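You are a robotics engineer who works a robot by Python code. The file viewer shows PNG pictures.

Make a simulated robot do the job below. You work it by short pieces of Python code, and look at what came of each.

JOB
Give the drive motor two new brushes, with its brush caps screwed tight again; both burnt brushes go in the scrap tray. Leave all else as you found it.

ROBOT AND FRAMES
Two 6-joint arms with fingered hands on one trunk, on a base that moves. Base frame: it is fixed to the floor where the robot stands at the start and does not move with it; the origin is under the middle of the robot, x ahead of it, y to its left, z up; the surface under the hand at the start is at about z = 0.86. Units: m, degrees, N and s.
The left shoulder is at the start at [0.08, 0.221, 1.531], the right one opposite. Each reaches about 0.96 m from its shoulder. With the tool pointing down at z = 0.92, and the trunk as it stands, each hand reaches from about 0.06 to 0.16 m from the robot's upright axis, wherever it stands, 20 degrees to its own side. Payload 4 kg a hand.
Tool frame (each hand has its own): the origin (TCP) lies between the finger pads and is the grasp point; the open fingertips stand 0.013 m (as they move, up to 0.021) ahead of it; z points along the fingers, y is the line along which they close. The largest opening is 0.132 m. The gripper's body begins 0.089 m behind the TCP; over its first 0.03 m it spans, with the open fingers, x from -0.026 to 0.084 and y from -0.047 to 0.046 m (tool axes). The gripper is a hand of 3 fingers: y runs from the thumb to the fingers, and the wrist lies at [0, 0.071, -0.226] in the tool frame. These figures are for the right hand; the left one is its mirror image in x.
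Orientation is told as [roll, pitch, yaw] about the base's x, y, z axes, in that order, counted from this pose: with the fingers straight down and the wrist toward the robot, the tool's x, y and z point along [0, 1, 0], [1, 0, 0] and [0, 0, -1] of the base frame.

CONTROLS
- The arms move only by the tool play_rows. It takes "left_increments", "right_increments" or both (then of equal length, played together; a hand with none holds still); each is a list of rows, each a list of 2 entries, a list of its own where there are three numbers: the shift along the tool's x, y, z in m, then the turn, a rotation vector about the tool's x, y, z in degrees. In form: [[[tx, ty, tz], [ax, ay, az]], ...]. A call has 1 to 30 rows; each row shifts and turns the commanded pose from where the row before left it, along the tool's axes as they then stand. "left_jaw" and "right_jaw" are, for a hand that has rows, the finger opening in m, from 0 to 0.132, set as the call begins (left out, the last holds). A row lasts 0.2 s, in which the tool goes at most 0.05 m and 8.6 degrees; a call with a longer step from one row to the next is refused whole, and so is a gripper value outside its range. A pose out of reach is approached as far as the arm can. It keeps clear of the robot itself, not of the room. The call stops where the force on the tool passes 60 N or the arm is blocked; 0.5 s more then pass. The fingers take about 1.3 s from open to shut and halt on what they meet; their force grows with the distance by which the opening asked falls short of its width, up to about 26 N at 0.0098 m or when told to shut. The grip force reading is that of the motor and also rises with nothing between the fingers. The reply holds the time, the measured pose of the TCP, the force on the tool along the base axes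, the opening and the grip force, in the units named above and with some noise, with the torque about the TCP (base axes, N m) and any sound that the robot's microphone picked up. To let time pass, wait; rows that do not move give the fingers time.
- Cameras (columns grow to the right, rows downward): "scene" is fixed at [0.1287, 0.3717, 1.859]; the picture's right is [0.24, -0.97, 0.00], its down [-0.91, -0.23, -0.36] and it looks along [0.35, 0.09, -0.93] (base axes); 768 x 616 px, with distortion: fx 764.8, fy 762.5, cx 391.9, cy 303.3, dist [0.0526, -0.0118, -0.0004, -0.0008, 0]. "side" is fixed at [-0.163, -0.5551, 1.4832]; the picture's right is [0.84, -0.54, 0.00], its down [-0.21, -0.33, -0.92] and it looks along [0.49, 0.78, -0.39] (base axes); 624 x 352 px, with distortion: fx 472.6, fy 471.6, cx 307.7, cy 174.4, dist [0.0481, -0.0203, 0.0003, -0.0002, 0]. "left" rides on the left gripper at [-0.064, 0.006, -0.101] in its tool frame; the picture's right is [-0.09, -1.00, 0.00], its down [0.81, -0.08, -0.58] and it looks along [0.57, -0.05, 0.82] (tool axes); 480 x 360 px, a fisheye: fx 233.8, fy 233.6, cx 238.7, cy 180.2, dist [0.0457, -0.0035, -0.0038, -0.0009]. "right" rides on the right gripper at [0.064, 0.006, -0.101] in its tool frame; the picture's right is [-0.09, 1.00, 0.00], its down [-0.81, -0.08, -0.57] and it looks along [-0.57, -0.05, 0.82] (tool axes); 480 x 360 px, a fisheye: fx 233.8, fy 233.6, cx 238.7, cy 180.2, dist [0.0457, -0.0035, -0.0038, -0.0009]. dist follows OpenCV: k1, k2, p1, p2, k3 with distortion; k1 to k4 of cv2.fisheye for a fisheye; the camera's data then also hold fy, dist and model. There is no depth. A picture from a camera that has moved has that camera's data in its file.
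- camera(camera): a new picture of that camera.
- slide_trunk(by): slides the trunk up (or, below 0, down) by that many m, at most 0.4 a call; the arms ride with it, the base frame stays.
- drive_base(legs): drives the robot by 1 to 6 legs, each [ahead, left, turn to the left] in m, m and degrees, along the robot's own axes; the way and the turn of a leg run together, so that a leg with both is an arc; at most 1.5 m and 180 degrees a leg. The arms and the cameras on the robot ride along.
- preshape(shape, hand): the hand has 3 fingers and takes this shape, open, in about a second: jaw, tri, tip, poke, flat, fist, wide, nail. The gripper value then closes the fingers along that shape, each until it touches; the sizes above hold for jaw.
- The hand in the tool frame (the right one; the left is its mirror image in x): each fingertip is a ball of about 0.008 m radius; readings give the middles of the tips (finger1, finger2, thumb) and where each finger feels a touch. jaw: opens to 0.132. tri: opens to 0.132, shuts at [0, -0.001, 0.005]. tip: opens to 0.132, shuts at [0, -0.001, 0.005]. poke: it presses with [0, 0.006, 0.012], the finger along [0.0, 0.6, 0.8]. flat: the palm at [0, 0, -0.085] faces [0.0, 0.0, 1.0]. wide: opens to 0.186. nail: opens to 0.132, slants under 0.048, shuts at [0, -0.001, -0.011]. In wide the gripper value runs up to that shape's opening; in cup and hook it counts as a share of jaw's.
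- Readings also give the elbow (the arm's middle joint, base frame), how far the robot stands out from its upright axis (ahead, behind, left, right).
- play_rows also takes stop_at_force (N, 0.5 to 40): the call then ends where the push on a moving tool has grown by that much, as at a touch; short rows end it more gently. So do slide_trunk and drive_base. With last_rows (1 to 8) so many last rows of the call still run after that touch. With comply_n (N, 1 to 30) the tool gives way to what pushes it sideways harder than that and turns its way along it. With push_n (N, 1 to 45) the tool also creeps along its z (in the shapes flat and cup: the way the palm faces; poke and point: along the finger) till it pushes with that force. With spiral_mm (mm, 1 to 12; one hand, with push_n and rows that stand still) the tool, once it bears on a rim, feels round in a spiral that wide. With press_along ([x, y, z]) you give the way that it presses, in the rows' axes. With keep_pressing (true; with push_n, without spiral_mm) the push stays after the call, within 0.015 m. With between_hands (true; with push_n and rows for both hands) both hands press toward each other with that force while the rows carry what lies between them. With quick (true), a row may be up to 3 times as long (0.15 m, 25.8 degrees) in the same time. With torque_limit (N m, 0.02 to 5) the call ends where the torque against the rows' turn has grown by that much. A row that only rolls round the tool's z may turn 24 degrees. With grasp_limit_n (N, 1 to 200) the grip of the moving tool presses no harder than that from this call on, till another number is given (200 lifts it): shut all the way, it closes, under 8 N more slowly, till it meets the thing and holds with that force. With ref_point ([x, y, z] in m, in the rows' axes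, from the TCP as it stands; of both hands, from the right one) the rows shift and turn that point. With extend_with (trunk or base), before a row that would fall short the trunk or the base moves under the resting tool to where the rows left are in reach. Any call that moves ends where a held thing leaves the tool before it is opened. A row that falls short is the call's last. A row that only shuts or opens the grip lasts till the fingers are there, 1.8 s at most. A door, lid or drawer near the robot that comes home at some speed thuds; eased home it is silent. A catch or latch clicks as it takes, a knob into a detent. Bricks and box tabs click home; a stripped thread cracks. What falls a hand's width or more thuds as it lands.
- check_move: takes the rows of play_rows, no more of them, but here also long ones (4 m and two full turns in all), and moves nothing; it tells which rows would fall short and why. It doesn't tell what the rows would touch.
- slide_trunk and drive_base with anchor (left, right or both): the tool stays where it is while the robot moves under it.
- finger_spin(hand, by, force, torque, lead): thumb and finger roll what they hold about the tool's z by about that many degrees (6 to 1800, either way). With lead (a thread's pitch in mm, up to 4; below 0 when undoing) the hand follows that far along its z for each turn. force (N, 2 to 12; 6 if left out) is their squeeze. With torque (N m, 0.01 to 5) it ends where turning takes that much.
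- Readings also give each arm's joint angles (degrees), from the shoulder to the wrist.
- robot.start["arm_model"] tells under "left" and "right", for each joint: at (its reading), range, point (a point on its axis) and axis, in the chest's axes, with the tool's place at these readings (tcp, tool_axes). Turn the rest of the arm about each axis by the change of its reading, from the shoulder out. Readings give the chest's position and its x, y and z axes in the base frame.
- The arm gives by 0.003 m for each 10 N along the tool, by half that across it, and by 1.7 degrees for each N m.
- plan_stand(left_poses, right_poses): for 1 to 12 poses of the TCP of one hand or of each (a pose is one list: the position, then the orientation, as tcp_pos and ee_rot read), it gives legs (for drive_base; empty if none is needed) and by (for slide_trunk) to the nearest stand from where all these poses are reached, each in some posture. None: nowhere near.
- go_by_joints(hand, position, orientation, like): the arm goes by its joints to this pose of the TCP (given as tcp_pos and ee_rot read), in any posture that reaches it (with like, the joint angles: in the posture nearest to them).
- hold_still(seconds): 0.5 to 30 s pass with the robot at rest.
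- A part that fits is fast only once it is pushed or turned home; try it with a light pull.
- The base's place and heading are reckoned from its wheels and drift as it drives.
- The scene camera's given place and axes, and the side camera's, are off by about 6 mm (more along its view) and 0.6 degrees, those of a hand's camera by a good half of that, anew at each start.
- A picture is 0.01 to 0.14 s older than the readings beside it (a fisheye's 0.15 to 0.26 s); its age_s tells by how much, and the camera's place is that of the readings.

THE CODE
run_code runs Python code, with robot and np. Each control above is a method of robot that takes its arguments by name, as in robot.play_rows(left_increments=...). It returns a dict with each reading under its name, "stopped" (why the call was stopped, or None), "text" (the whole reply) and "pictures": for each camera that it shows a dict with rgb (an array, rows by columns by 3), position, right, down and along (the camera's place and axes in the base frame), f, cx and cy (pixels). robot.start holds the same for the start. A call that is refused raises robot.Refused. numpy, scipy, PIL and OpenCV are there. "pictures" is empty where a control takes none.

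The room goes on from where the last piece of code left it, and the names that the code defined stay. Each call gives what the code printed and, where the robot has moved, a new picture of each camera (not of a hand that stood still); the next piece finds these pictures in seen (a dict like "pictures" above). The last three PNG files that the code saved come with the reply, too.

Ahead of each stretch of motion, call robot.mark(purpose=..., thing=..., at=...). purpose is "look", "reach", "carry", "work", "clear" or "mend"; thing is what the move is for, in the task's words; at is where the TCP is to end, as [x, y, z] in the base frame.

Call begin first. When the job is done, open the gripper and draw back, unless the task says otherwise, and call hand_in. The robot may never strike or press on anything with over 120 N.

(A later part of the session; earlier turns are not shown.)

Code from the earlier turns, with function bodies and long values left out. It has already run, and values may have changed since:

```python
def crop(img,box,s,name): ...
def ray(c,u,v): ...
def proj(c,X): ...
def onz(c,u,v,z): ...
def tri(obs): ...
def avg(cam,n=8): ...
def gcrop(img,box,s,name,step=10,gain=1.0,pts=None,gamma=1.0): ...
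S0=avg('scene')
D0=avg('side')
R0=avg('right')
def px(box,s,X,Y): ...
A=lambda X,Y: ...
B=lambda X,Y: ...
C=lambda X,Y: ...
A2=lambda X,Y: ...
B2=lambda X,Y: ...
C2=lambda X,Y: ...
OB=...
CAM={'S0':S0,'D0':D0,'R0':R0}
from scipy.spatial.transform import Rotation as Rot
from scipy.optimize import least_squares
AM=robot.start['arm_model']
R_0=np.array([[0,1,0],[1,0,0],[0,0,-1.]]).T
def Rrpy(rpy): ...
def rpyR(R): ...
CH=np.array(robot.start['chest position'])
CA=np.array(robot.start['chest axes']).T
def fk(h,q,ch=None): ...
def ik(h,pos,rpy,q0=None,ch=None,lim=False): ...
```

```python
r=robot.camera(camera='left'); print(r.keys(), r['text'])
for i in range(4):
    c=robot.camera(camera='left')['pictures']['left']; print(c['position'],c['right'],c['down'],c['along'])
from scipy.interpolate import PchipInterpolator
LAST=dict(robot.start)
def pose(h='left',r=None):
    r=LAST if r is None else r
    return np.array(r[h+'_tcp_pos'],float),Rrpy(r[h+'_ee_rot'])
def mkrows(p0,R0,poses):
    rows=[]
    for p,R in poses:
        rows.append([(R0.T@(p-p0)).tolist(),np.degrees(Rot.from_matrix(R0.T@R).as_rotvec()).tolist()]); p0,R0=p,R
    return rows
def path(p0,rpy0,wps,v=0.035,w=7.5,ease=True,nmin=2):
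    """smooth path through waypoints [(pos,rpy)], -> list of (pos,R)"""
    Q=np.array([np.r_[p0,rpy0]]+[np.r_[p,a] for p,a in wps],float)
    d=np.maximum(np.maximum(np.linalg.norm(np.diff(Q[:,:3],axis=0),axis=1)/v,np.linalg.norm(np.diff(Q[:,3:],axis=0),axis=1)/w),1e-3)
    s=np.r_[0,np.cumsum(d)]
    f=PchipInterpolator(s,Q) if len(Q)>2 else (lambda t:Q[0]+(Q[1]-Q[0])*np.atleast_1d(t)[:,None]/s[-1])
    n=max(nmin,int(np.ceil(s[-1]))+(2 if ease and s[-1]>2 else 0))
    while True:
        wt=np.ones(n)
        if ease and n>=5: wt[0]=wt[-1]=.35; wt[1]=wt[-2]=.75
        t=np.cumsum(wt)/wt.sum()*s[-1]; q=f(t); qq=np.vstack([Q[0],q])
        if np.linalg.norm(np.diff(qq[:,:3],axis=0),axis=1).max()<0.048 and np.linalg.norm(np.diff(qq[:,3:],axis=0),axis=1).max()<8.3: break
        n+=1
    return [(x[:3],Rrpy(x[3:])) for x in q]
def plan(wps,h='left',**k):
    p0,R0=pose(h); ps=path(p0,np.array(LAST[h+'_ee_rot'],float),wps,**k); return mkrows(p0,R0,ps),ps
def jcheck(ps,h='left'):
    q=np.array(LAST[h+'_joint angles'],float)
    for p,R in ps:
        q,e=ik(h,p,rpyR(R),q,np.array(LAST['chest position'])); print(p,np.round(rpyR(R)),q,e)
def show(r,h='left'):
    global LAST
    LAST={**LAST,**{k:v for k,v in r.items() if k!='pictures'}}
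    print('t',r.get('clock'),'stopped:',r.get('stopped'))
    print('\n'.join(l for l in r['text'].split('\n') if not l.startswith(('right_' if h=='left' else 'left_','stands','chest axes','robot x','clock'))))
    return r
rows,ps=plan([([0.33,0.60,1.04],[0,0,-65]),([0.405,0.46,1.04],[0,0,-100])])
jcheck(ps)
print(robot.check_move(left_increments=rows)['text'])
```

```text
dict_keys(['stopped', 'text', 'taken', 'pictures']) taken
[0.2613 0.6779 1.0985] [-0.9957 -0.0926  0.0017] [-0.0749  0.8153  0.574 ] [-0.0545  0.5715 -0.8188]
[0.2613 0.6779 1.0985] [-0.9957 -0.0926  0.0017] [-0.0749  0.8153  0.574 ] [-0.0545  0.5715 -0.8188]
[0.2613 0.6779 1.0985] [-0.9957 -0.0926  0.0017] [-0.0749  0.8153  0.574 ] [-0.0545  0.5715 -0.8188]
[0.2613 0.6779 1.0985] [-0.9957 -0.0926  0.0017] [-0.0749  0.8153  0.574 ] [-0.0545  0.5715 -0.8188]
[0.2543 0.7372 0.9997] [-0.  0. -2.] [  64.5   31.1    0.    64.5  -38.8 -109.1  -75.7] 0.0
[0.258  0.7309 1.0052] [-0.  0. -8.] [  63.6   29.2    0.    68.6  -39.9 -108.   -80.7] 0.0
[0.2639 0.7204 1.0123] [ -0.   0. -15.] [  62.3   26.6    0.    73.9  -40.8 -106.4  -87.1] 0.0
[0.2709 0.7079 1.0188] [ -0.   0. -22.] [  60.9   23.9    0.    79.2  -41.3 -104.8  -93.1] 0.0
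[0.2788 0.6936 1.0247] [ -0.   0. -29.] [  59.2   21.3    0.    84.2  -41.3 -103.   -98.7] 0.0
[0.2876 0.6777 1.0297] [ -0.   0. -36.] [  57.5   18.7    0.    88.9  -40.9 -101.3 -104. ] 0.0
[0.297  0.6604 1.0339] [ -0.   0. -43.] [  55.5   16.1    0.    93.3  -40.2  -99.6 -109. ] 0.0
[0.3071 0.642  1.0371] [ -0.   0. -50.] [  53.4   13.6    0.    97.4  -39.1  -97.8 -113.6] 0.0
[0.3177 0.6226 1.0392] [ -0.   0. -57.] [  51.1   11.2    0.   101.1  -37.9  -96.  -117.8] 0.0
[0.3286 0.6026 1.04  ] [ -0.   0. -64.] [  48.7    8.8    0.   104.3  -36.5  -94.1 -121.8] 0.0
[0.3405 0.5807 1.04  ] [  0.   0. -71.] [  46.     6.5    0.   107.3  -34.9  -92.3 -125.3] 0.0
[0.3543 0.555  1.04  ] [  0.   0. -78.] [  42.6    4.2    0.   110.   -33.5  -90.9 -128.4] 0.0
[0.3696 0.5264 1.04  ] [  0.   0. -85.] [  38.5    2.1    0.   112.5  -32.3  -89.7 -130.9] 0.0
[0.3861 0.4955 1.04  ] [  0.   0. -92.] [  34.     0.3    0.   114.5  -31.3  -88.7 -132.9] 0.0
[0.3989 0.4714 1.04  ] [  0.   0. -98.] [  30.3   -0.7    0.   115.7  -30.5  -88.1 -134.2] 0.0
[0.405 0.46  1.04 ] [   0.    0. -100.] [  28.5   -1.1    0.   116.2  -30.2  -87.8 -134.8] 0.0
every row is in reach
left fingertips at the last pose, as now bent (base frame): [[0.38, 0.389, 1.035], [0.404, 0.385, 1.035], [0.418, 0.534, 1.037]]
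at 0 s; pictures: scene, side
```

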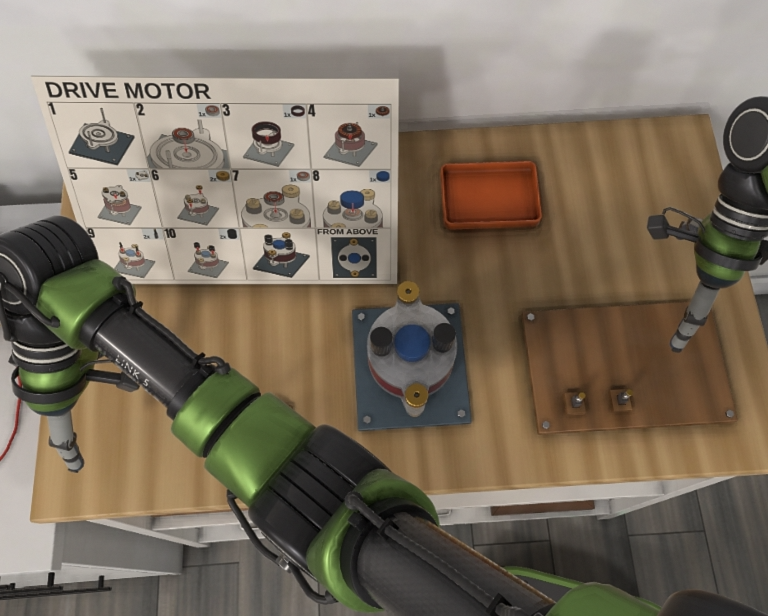

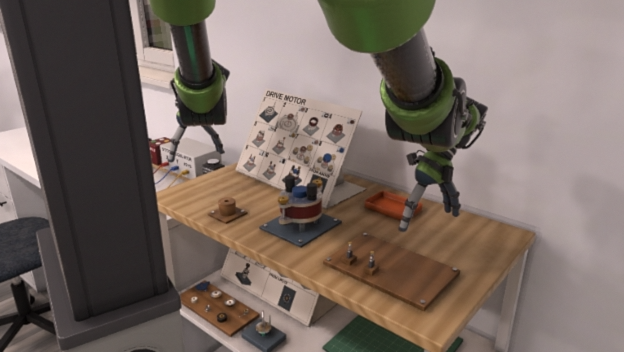

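```python
L0=avg('left',6); L0['r']=dict(LAST)
robot.mark(purpose='reach',thing='left brush cap',at=[0.412,0.452,0.98])
r=show(robot.preshape(shape='tip',hand='left'))
rows,ps=plan([([0.31,0.635,1.035],[0,0,-50]),([0.37,0.52,1.04],[0,0,-85])])
r=show(robot.play_rows(left_increments=rows,left_jaw=0.06))
def snap(name,n=6):
    c=avg('left',n); c['r']=dict(LAST); CAM[name]=c; return c
L1=snap('L1')
print(L1['position'],L1['along'])
gcrop(L1['rgb'],(0,0,480,360),3,'a.png',step=20)
```

```text
t 0.9 stopped: None
left_tcp_pos: [0.2531, 0.7396, 0.9968]
left_ee_rot: [-0.2, 0.1, 0.0]
left_force: [0.9, -0.7, 0.6]
left_moment: [0.0, 0.0, -0.01]
left_opening: 0.132
left_grasp_force: 0.1
left_shape: tip
left_fingertips: [[-0.0119, 0.0735, 0.0055], [0.0123, 0.0738, 0.0052], [0.0, -0.0751, 0.0038]]
left_joint angles: [64.9, 31.3, 0.0, 64.1, -38.3, -110.1, -73.8]
left_elbow: [0.173, 0.4273, 1.2301]
trunk travel left (down, up): [-0.783, 0.057]
chest position: [0.0033, 0.0029, 1.5309]
t 4.9 stopped: None
left_tcp_pos: [0.3676, 0.5219, 1.0402]
left_ee_rot: [0.2, 0.2, -84.8]
left_force: [-0.3, -0.8, 0.6]
left_moment: [-0.01, 0.01, 0.0]
left_opening: 0.0603
left_grasp_force: 0.0
left_shape: tip
left_fingertips: [[-0.0117, 0.0372, 0.0049], [0.0116, 0.0377, 0.0054], [-0.0001, -0.039, 0.0035]]
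left_joint angles: [38.1, 0.8, 0.0, 114.4, -32.6, -90.2, -130.4]
left_elbow: [0.116, 0.2473, 1.1562]
left joints allow a turn about the tool's z of: [40.0, -40.0]
trunk travel left (down, up): [-0.783, 0.057]
chest position: [0.0033, 0.0019, 1.5305]
[0.3049 0.5096 1.1418] [ 0.568   0.1069 -0.816 ]
at 5 s; pictures: scene, left, side, a.png
```

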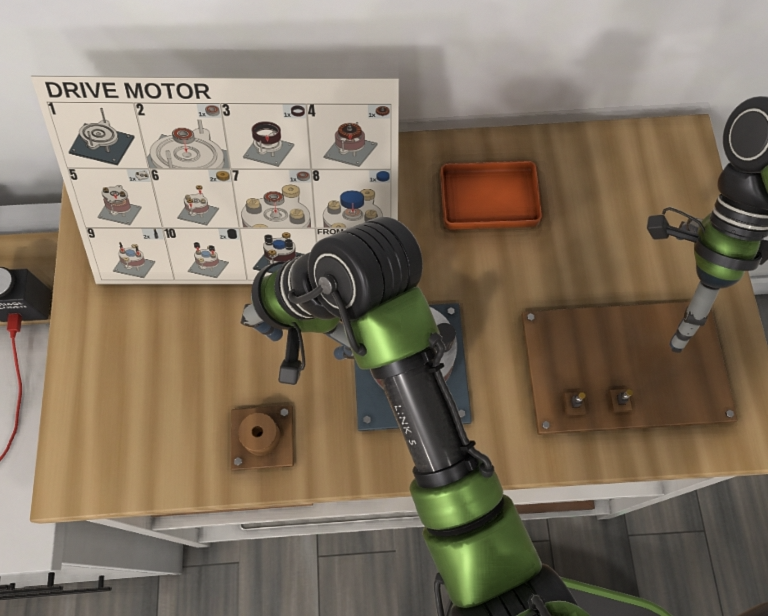

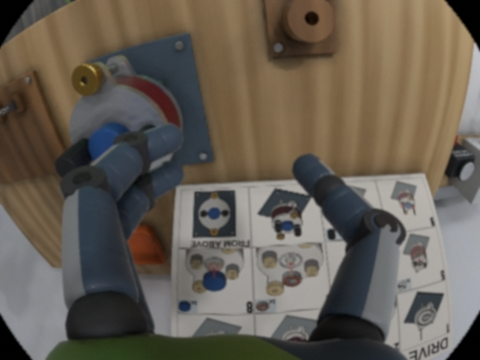

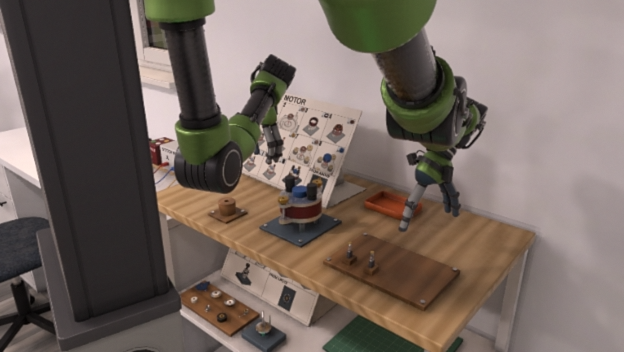

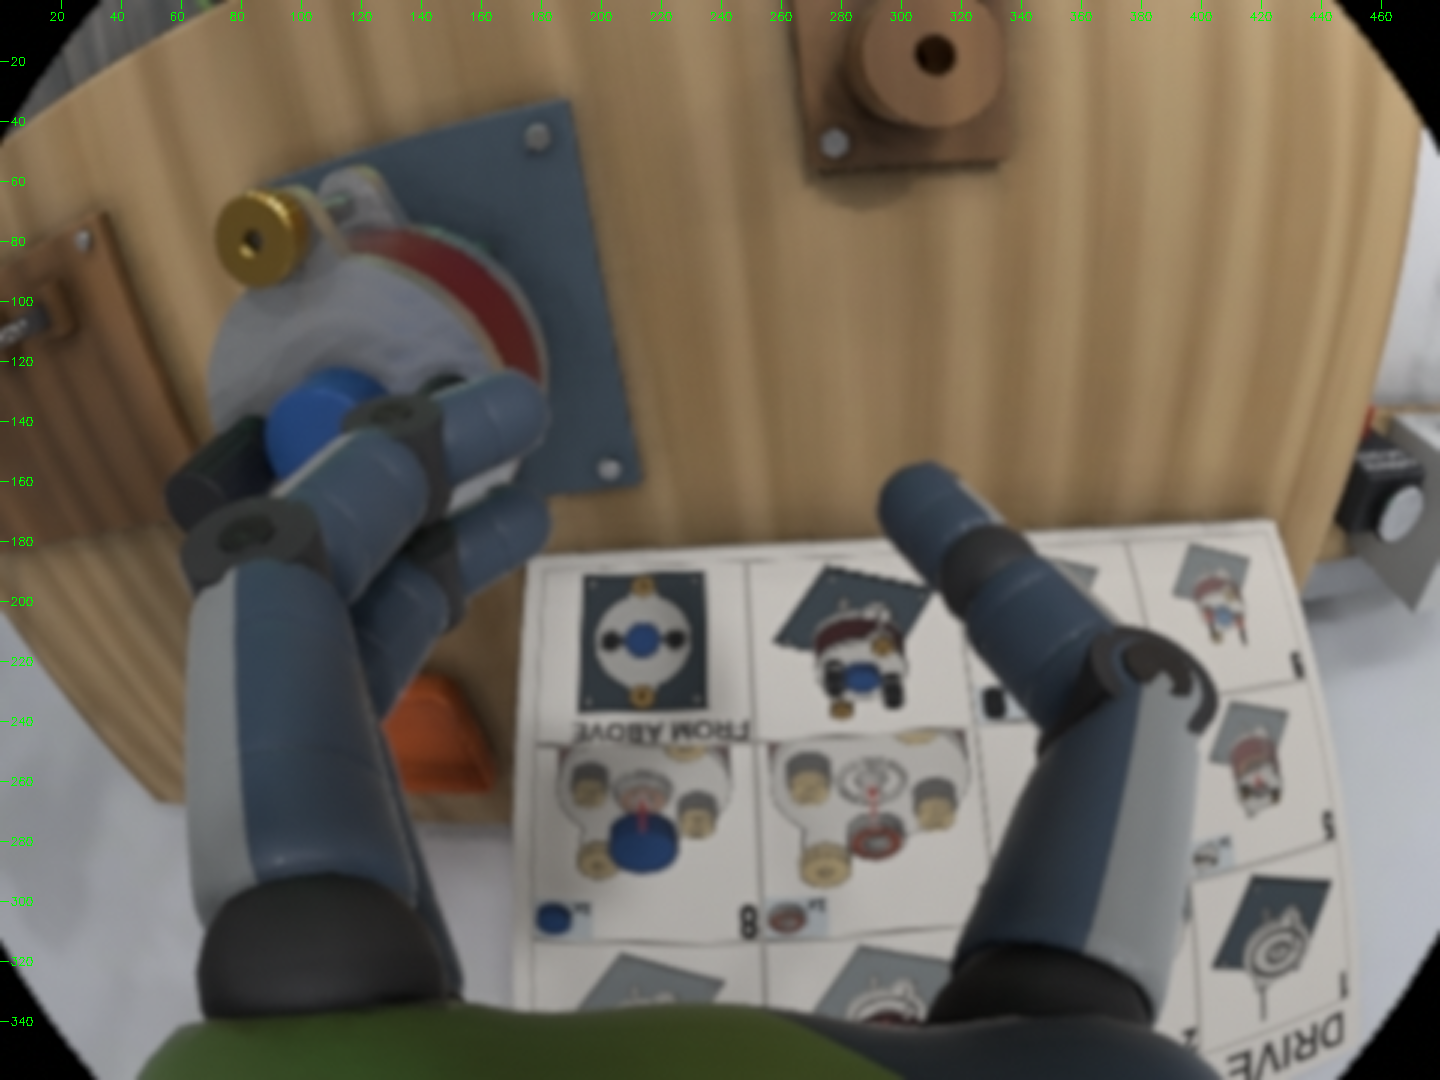

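```python
S1=avg('scene');D1=avg('side')
gcrop(L1['rgb'],(10,20,230,190),6,'a.png',gain=1.3)
gcrop(S1['rgb'],(220,380,390,480),7,'b.png',gain=1.3)
gcrop(L1['rgb'],(170,0,350,180),6,'c.png',gain=1.3)
```

```text
at 5 s; pictures: a.png, b.png, c.png
```

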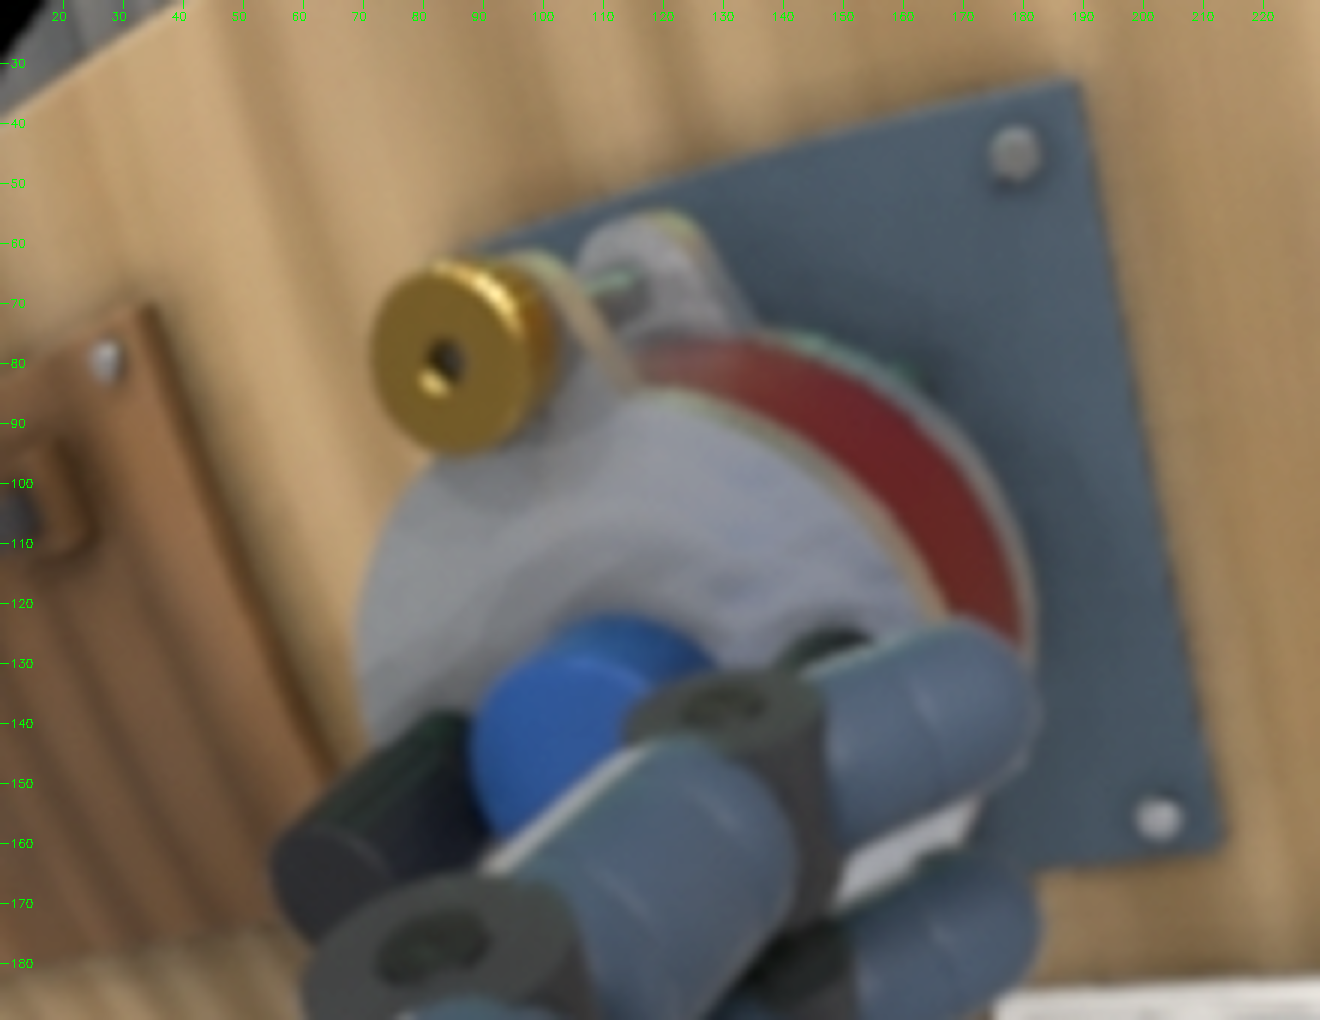

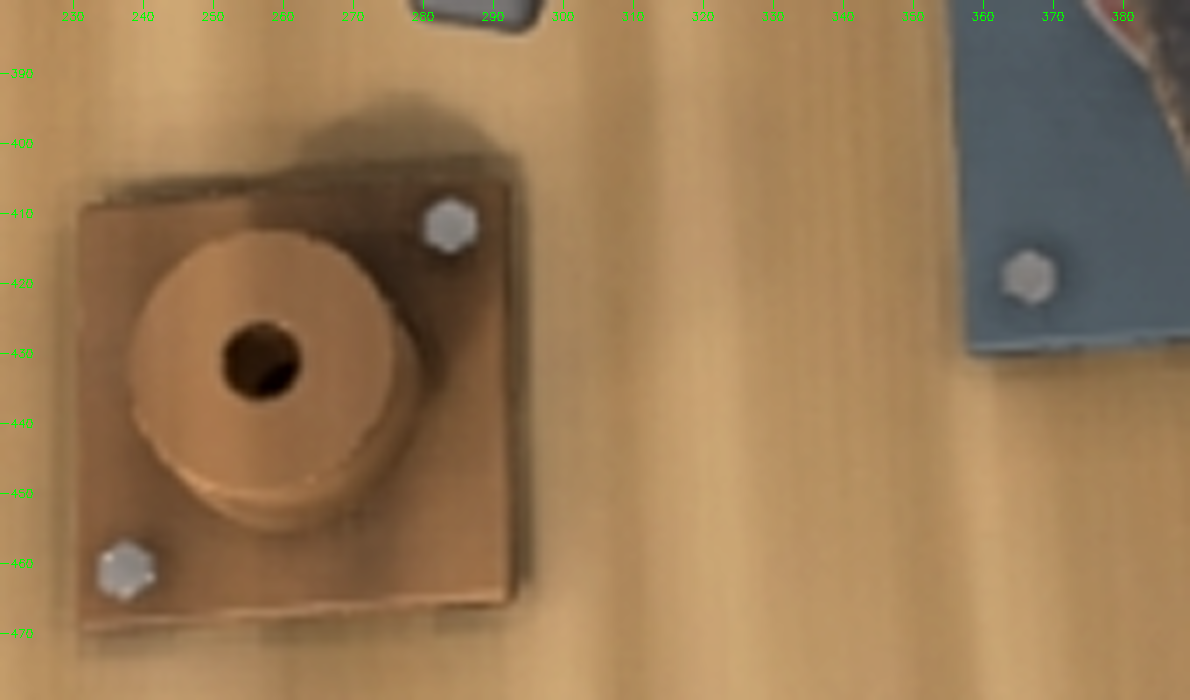

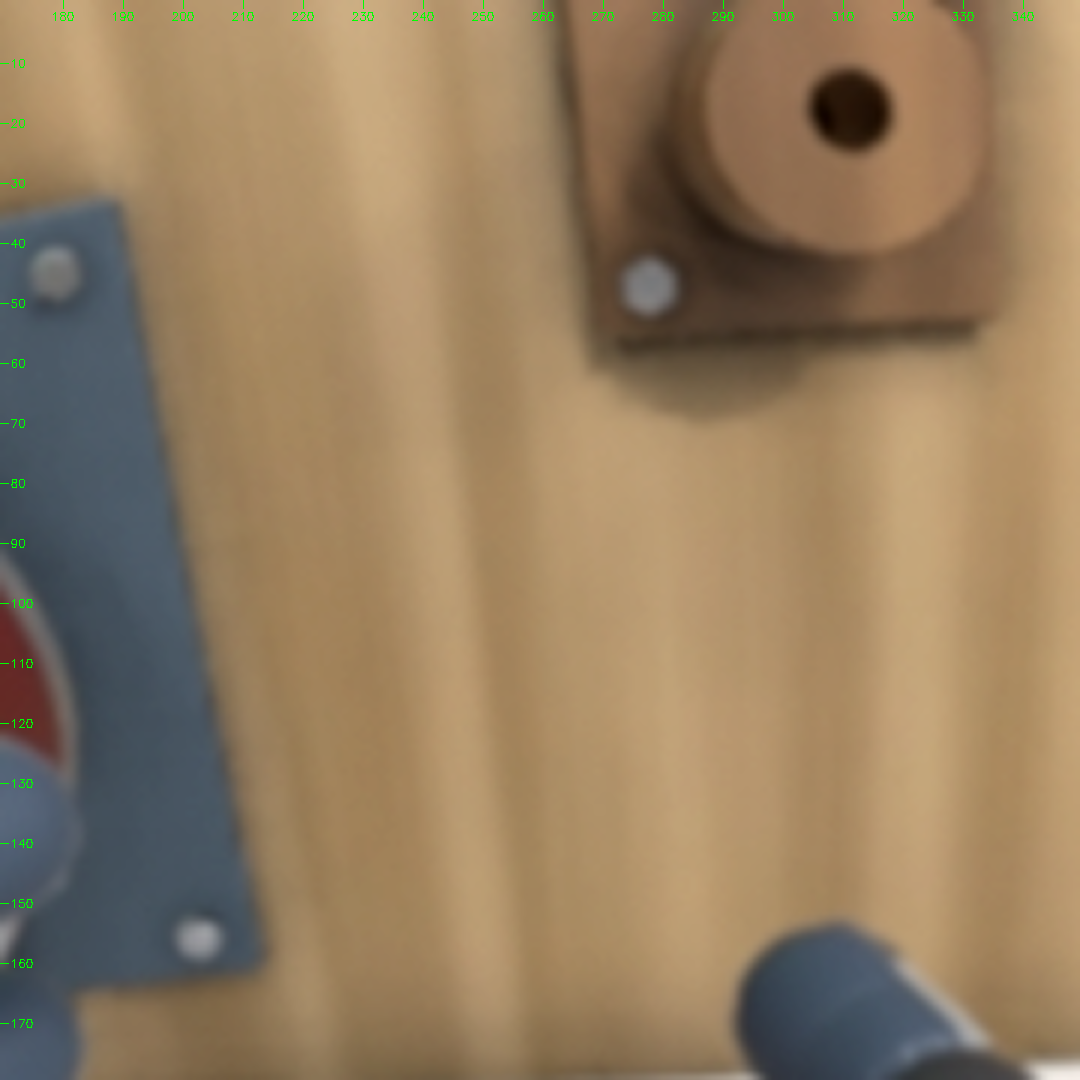

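```python
a=lambda X,Y:px((10,20),6,X,Y); b=lambda X,Y:px((220,380),7,X,Y); c_=lambda X,Y:px((170,0),6,X,Y)
OB['nutN']['L1']=a(444,361); OB['mNL']['L1']=a(1013,155); OB['bNL']['L1']=a(105,361)
OB['mFL']={'S0':A(148,325),'L1':a(1158,819)}
OB['sH']={'S0':b(262,360),'L1':c_(850,109),'D0':px((180,80),4,186,483)}
OB['sB']={'S0':b(450,225),'L1':c_(649,286),'D0':px((180,80),4,250,523)}
TIPS=[]   # (cam name, tool-frame point, pixel, sigma)
def adj(c,d):
    """camera with correction d (3 shift, 3 turn; both in camera axes)"""
    R=np.array([c['right'],c['down'],c['along']]).T
    U,_,Vt=np.linalg.svd(R); R=U@Vt
    R2=R@Rot.from_rotvec(d[3:]).as_matrix(); o=dict(c)
    o['position']=np.array(c['position'])+R@d[:3]; o['right'],o['down'],o['along']=R2.T; return o
def grp(n): return n[0]
SIG={'S':[.004,.004,.008,.007,.007,.007],'D':[.004,.004,.008,.007,.007,.007],'R':[.003,.003,.004,.004,.004,.004],'L':[.0025,.0025,.004,.004,.004,.004]}
FS=np.array([.0005]*3+[.0015]*3)
SAME=[['mNL','mNR','mFL','mFR'],['bNL','bNR','bFL','bFR'],['nutN','nutF'],['capL','capR'],['br1','br2']]
def toolcam(c):
    p,R=pose('left',c['r']); return p,R
def BA(verbose=True):
    global PT,CAL,CF
    names=[k for k in OB if len(OB[k])>=2]; fr=sorted({c for k in names for c in OB[k] if grp(c) in 'LR'})
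    X0=np.array([tri([(CAM[c],*p) for c,p in OB[k].items()])[0] for k in names]); G='SDRL'
    def un(x):
        cal={g:x[6*i:6*i+6] for i,g in enumerate(G)}; cf={f:x[24+6*i:30+6*i] for i,f in enumerate(fr)}
        return cal,cf,x[24+6*len(fr):].reshape(-1,3)
    def f(x,rep=False):
        cal,cf,X=un(x); res=[]
        cams={n:adj(CAM[n],cal[grp(n)]+cf.get(n,0)) for n in ['S0','D0']+fr}
        for n,c in cams.items():
            ks=[i for i,k in enumerate(names) if n in OB[k]]
            e=proj(c,X[ks])-np.array([OB[names[i]][n] for i in ks]); res.append(e.ravel()/0.35)
            if rep: print(n,{names[i]:np.round(x,1).tolist() for i,x in zip(ks,e) if np.abs(x).max()>.45})
        for pt,uv,sg in TIPS:
            res.append((proj(adj(LT,cal['L']),pt)[0]-uv)/sg)
        for g in G: res.append(cal[g]/SIG[g])
        for n in fr: res.append(cf[n]/FS)
        for s in SAME:
            z=np.array([X[names.index(k),2] for k in s if k in names])
            if len(z)>1: res.append((z-z.mean())/0.0003)
        return np.concatenate(res)
    s=least_squares(f,np.r_[np.zeros(24+6*len(fr)),X0.ravel()],x_scale=0.001,loss='soft_l1',f_scale=2)
    CAL,CF,X=un(s.x); PT=dict(zip(names,X)); cov=np.linalg.inv(s.jac.T@s.jac); sd=np.sqrt(np.diag(cov))
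    if verbose:
        f(s.x,True); print('cost',s.cost)
        for i,g in enumerate(G): print(g,CAL[g],'+-',sd[6*i:6*i+6])
        for k,x,e in zip(names,X,sd[24+6*len(fr):].reshape(-1,3)): print(k,x,'+-',e)
def cam(n): return adj(CAM[n],CAL[grp(n)]+CF.get(n,0))
# nominal left camera in the tool frame, from the pictures' own data
for c in [L0,L1]:
    p,R=toolcam(c); print(R.T@(c['position']-p),R.T@c['right'],R.T@c['down'],R.T@c['along'])
BA()
```

```text
[-0.0622  0.0083 -0.1013] [-0.0926 -0.9957  0.0004] [ 0.8133 -0.0759 -0.5767] [ 0.5744 -0.0531  0.8169]
[-0.0632  0.0062 -0.1018] [-0.09   -0.996  -0.0004] [ 0.8149 -0.0734 -0.5749] [ 0.5725 -0.0521  0.8182]
S0 {}
D0 {}
L1 {}
R0 {}
cost 4.875716503366606
S [ 0.0019 -0.0001 -0.0038 -0.006   0.0059  0.0024] +- [0.003  0.003  0.0046 0.0033 0.0031 0.0027]
D [-0.0018  0.0004  0.004   0.0008 -0.0069 -0.0013] +- [0.0032 0.0032 0.0062 0.0028 0.0029 0.0029]
R [-0.0002 -0.0004  0.0037  0.0005  0.0006  0.001 ] +- [0.0023 0.0022 0.0026 0.0032 0.0037 0.0032]
L [ 0.0005  0.0012 -0.0016 -0.0006  0.     -0.0023] +- [0.0021 0.002  0.0026 0.0033 0.0032 0.003 ]
nutF [0.4783 0.4301 0.9688] +- [0.0023 0.0021 0.0029]
nutN [0.3505 0.3896 0.9688] +- [0.0021 0.002  0.0028]
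capL [0.4038 0.4463 0.9917] +- [0.0022 0.0021 0.0029]
capR [0.4265 0.3738 0.9917] +- [0.0021 0.002  0.0029]
blue [0.4137 0.4099 0.9712] +- [0.0022 0.002  0.003 ]
mNL [0.3269 0.4473 0.8723] +- [0.0022 0.0021 0.0032]
mNR [0.3643 0.3291 0.8723] +- [0.0022 0.0021 0.0032]
mFR [0.5017 0.3726 0.8723] +- [0.0024 0.0022 0.0032]
bNL [0.375  0.2195 0.8752] +- [0.0021 0.0022 0.003 ]
bFL [0.518  0.2648 0.8752] +- [0.0024 0.0022 0.0031]
bNR [ 0.4476 -0.009   0.8753] +- [0.0023 0.0028 0.0031]
bFR [0.5907 0.0371 0.8752] +- [0.0026 0.0027 0.0031]
br1 [0.4112 0.1891 0.9218] +- [0.0021 0.0022 0.0029]
br2 [0.4293 0.1318 0.9216] +- [0.0021 0.0023 0.0029]
mFL [0.4639 0.491  0.8723] +- [0.0024 0.0023 0.0032]
sH [0.273  0.5745 0.9055] +- [0.0023 0.0024 0.0033]
sB [0.3107 0.5552 0.8723] +- [0.0023 0.0024 0.0035]
at 5 s; pictures: none, as the robot has not moved
```

```python
rows,ps=plan([([0.4038,0.4463,1.022],[0,0,-95])],v=0.022)
r=show(robot.play_rows(left_increments=rows,left_jaw=0.05))
L2=snap('L2')
p,R=toolcam(L2); c=L2; print(R.T@(c['position']-p),R.T@c['right'],R.T@c['down'],R.T@c['along'])
pts=proj(cam('L2'),np.array(list(PT.values())))
gcrop(L2['rgb'],(0,0,480,360),3,'a.png',step=20,pts=pts)
gcrop(L2['rgb'],(130,0,340,210),6,'b.png',gain=1.4)
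```

```text
t 6.5 stopped: None
left_tcp_pos: [0.4036, 0.4459, 1.0227]
left_ee_rot: [-0.1, 0.0, -95.2]
left_force: [-0.2, 1.0, 0.5]
left_moment: [0.01, 0.02, 0.01]
left_opening: 0.0494
left_grasp_force: 0.2
left_shape: tip
left_fingertips: [[-0.0127, 0.0331, 0.0062], [0.0123, 0.0331, 0.0055], [0.0002, -0.0339, 0.0039]]
left_joint angles: [25.8, -2.8, 0.0, 115.3, -33.6, -89.3, -127.6]
left_elbow: [0.0979, 0.2289, 1.1552]
left joints allow a turn about the tool's z of: [40.0, -40.0]
trunk travel left (down, up): [-0.783, 0.057]
chest position: [0.0033, 0.0015, 1.5305]
[-0.063   0.0072 -0.102 ] [-0.0952 -0.9955  0.0003] [ 0.8163 -0.0782 -0.5725] [ 0.5698 -0.0543  0.82  ]
at 6 s; pictures: scene, left, side, a.png, b.png
```

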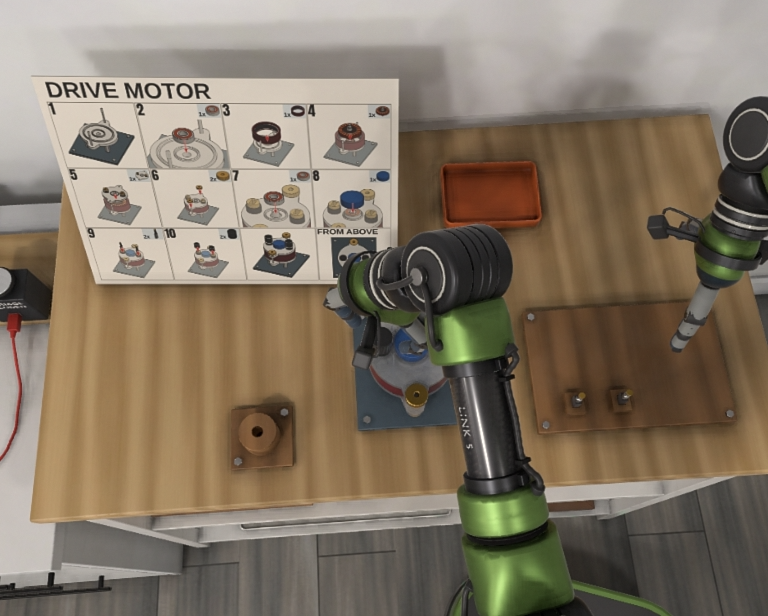

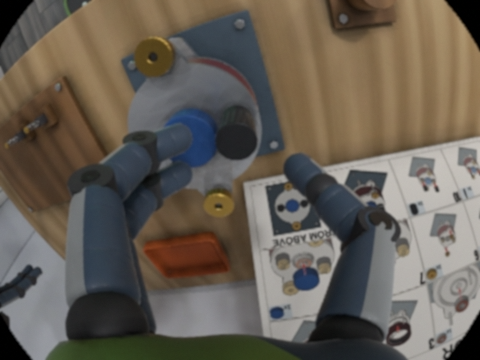

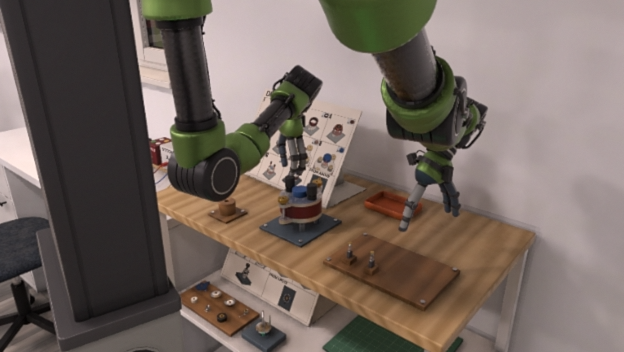

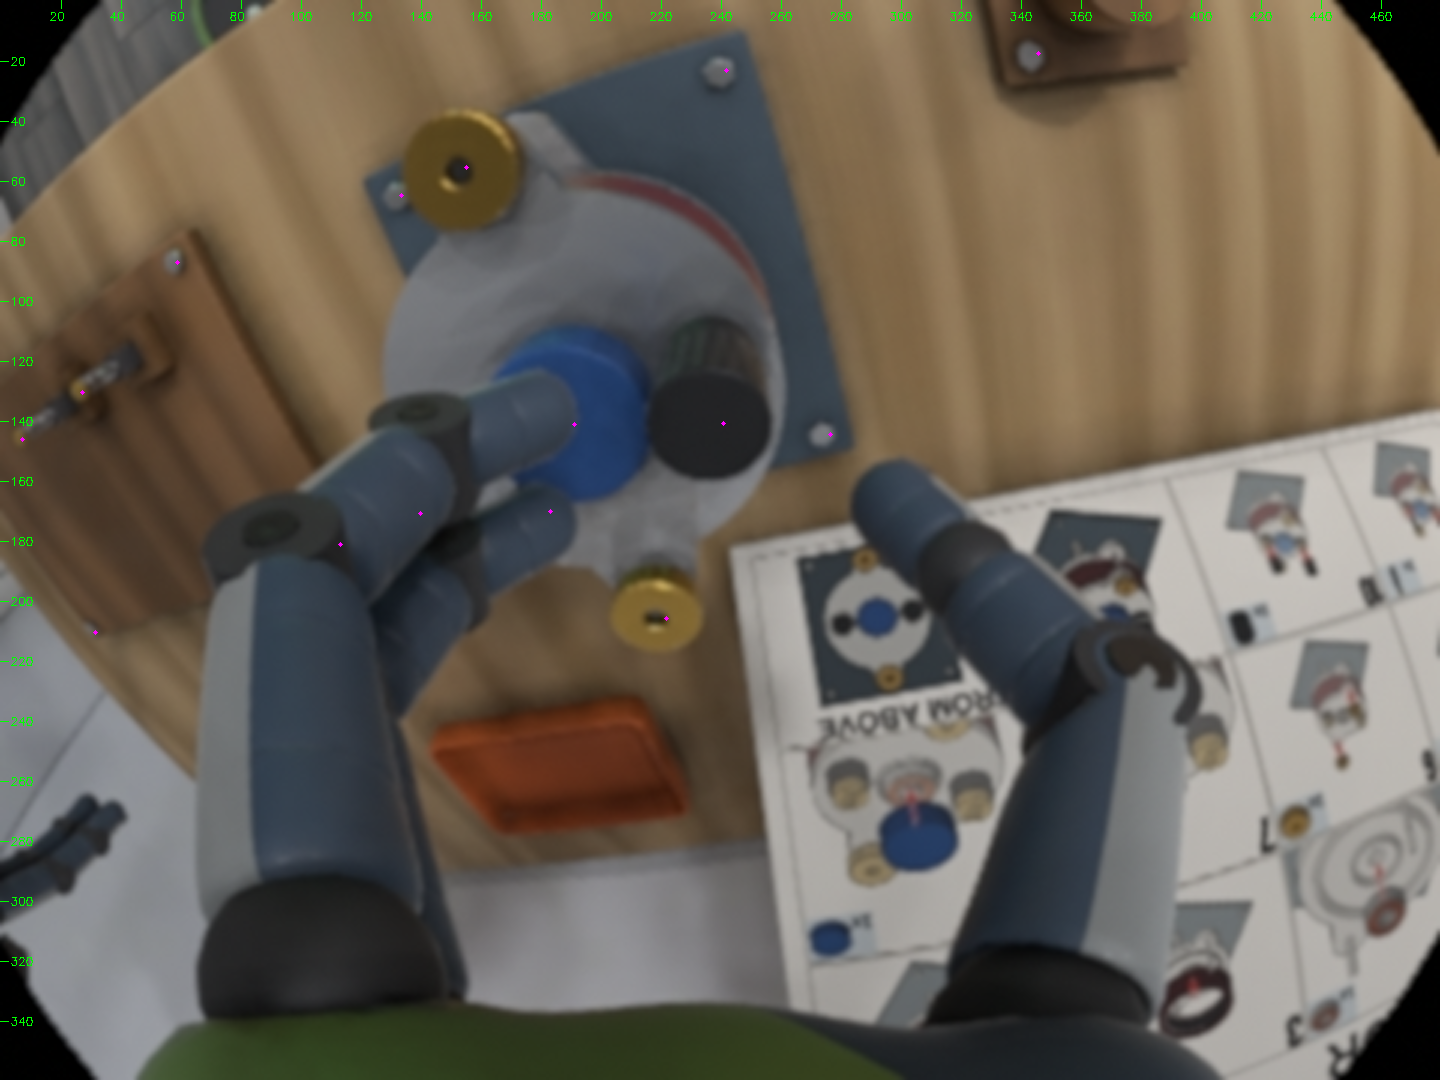

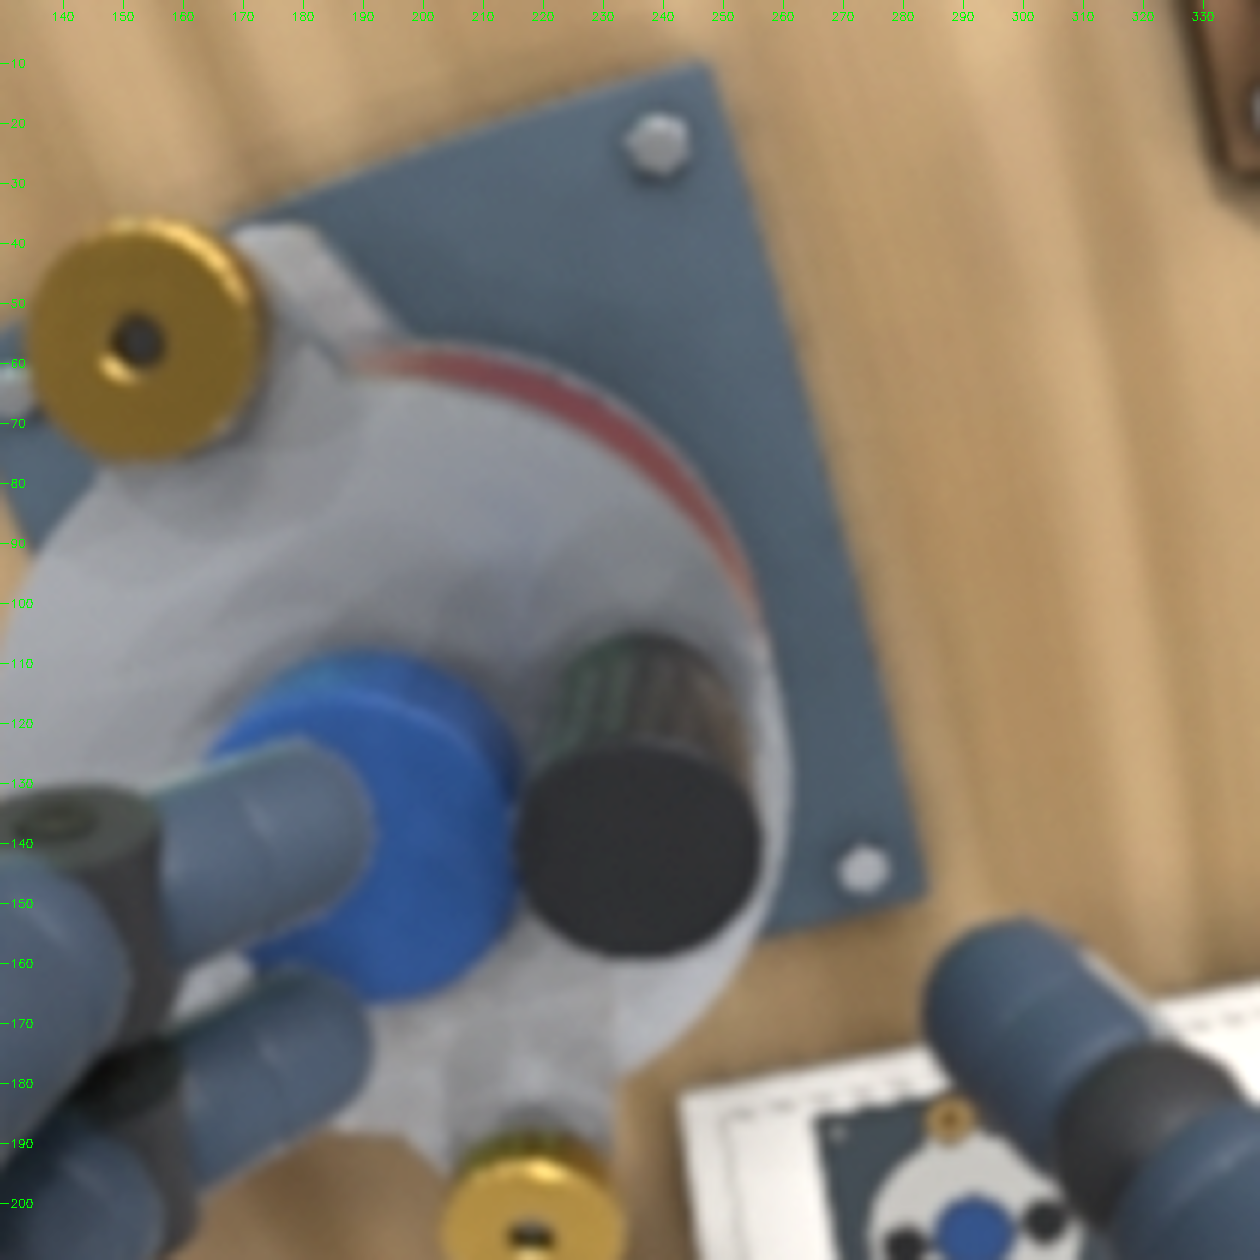

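```python
a=lambda X,Y:px((130,0),6,X,Y); f3=lambda X,Y:px((0,0),3,X,Y)
for k,v in dict(nutN=a(136,347),mNL=a(658,146),mFL=a(863,869),capL=a(638,851),nutF=a(530,1242),sB=f3(1029,56),bNL=f3(173,262),br1=f3(79,393),mNR=f3(395,197)).items(): OB[k]['L2']=v
FS=np.array([.0009]*3+[.002]*3)
BA()
print(CF)
LT=dict(L2); 
rt=np.array([-0.0926,-0.9957,0.0]); al=np.array([0.5722,-0.0532,0.8184]); al/=np.linalg.norm(al); rt-=al*(rt@al); rt/=np.linalg.norm(rt)
LT.update(position=np.array([-0.064,0.006,-0.101]),right=rt,along=al,down=np.cross(al,rt))
def sph(c,X,r,n=36):
    d=np.array(X)-c['position']; L=np.linalg.norm(d); d/=L; u=np.cross(d,[0.3,0.5,0.1]); u/=np.linalg.norm(u); v=np.cross(d,u)
    t=np.linspace(0,2*np.pi,n,endpoint=False)[:,None]
    return proj(c,np.array(X)-d*r*r/L+(u*np.cos(t)+v*np.sin(t))*r*np.sqrt(1-(r/L)**2))
def circ(c,X,r,n=36):
    t=np.linspace(0,2*np.pi,n,endpoint=False); return proj(c,np.array(X)+r*np.stack([np.cos(t),np.sin(t),0*t],1))
for nm,L,box in [('a.png',L2,(140,100,340,220)),('b.png',L1,(140,100,340,220)),('c.png',L0,(70,100,400,220))]:
    pts=np.vstack([sph(LT,t,0.008) for t in L['r']['left_fingertips']])
    gcrop(L['rgb'],box,6 if L is not L0 else 4,nm,pts=pts,gain=1.3)
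```

```text
S0 {}
D0 {}
L1 {}
L2 {}
R0 {}
cost 10.735009431579751
S [ 0.0028 -0.0007 -0.005  -0.0075  0.0059  0.0029] +- [0.0029 0.0029 0.0046 0.0032 0.003  0.0027]
D [-0.0019  0.0006  0.0009  0.0002 -0.0067 -0.0005] +- [0.0032 0.0032 0.006  0.0028 0.0029 0.0028]
R [-0.0004  0.0004  0.0048  0.0001  0.0003  0.001 ] +- [0.0023 0.0022 0.0027 0.0032 0.0037 0.0032]
L [ 0.001   0.0002 -0.0023 -0.0004  0.0009 -0.0032] +- [0.002  0.0019 0.0027 0.0031 0.0029 0.0028]
nutF [0.4782 0.4289 0.9684] +- [0.0023 0.0021 0.0029]
nutN [0.3501 0.3888 0.9682] +- [0.0021 0.002  0.0029]
capL [0.4032 0.4452 0.9911] +- [0.0021 0.0021 0.0029]
capR [0.4261 0.3727 0.9912] +- [0.0021 0.002  0.0029]
blue [0.4133 0.4088 0.9706] +- [0.0022 0.0021 0.0031]
mNL [0.3262 0.4465 0.8715] +- [0.0022 0.0021 0.0032]
mNR [0.3634 0.328  0.8715] +- [0.0021 0.0021 0.0032]
mFR [0.5012 0.3714 0.8715] +- [0.0024 0.0022 0.0032]
bNL [0.3742 0.2182 0.8743] +- [0.0021 0.0021 0.0031]
bFL [0.5175 0.2634 0.8744] +- [0.0024 0.0022 0.0031]
bNR [ 0.4469 -0.0108  0.8744] +- [0.0023 0.0028 0.0031]
bFR [0.5903 0.0353 0.8744] +- [0.0026 0.0027 0.0031]
br1 [0.4107 0.1876 0.9212] +- [0.0021 0.0021 0.0029]
br2 [0.4287 0.1303 0.921 ] +- [0.0021 0.0023 0.0029]
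mFL [0.4633 0.49   0.8714] +- [0.0024 0.0023 0.0032]
sH [0.2723 0.5738 0.905 ] +- [0.0023 0.0025 0.0033]
sB [0.31   0.5545 0.8713] +- [0.0023 0.0024 0.0034]
{'L1': array([-0.0008,  0.0002,  0.0005,  0.0001, -0.0013, -0.    ]), 'L2': array([ 0.001 , -0.0002, -0.0007, -0.0002,  0.0016, -0.0008]), 'R0': array([-0.    ,  0.    ,  0.0002,  0.    ,  0.0001,  0.0002])}
at 6 s; pictures: a.png, b.png, c.png
```

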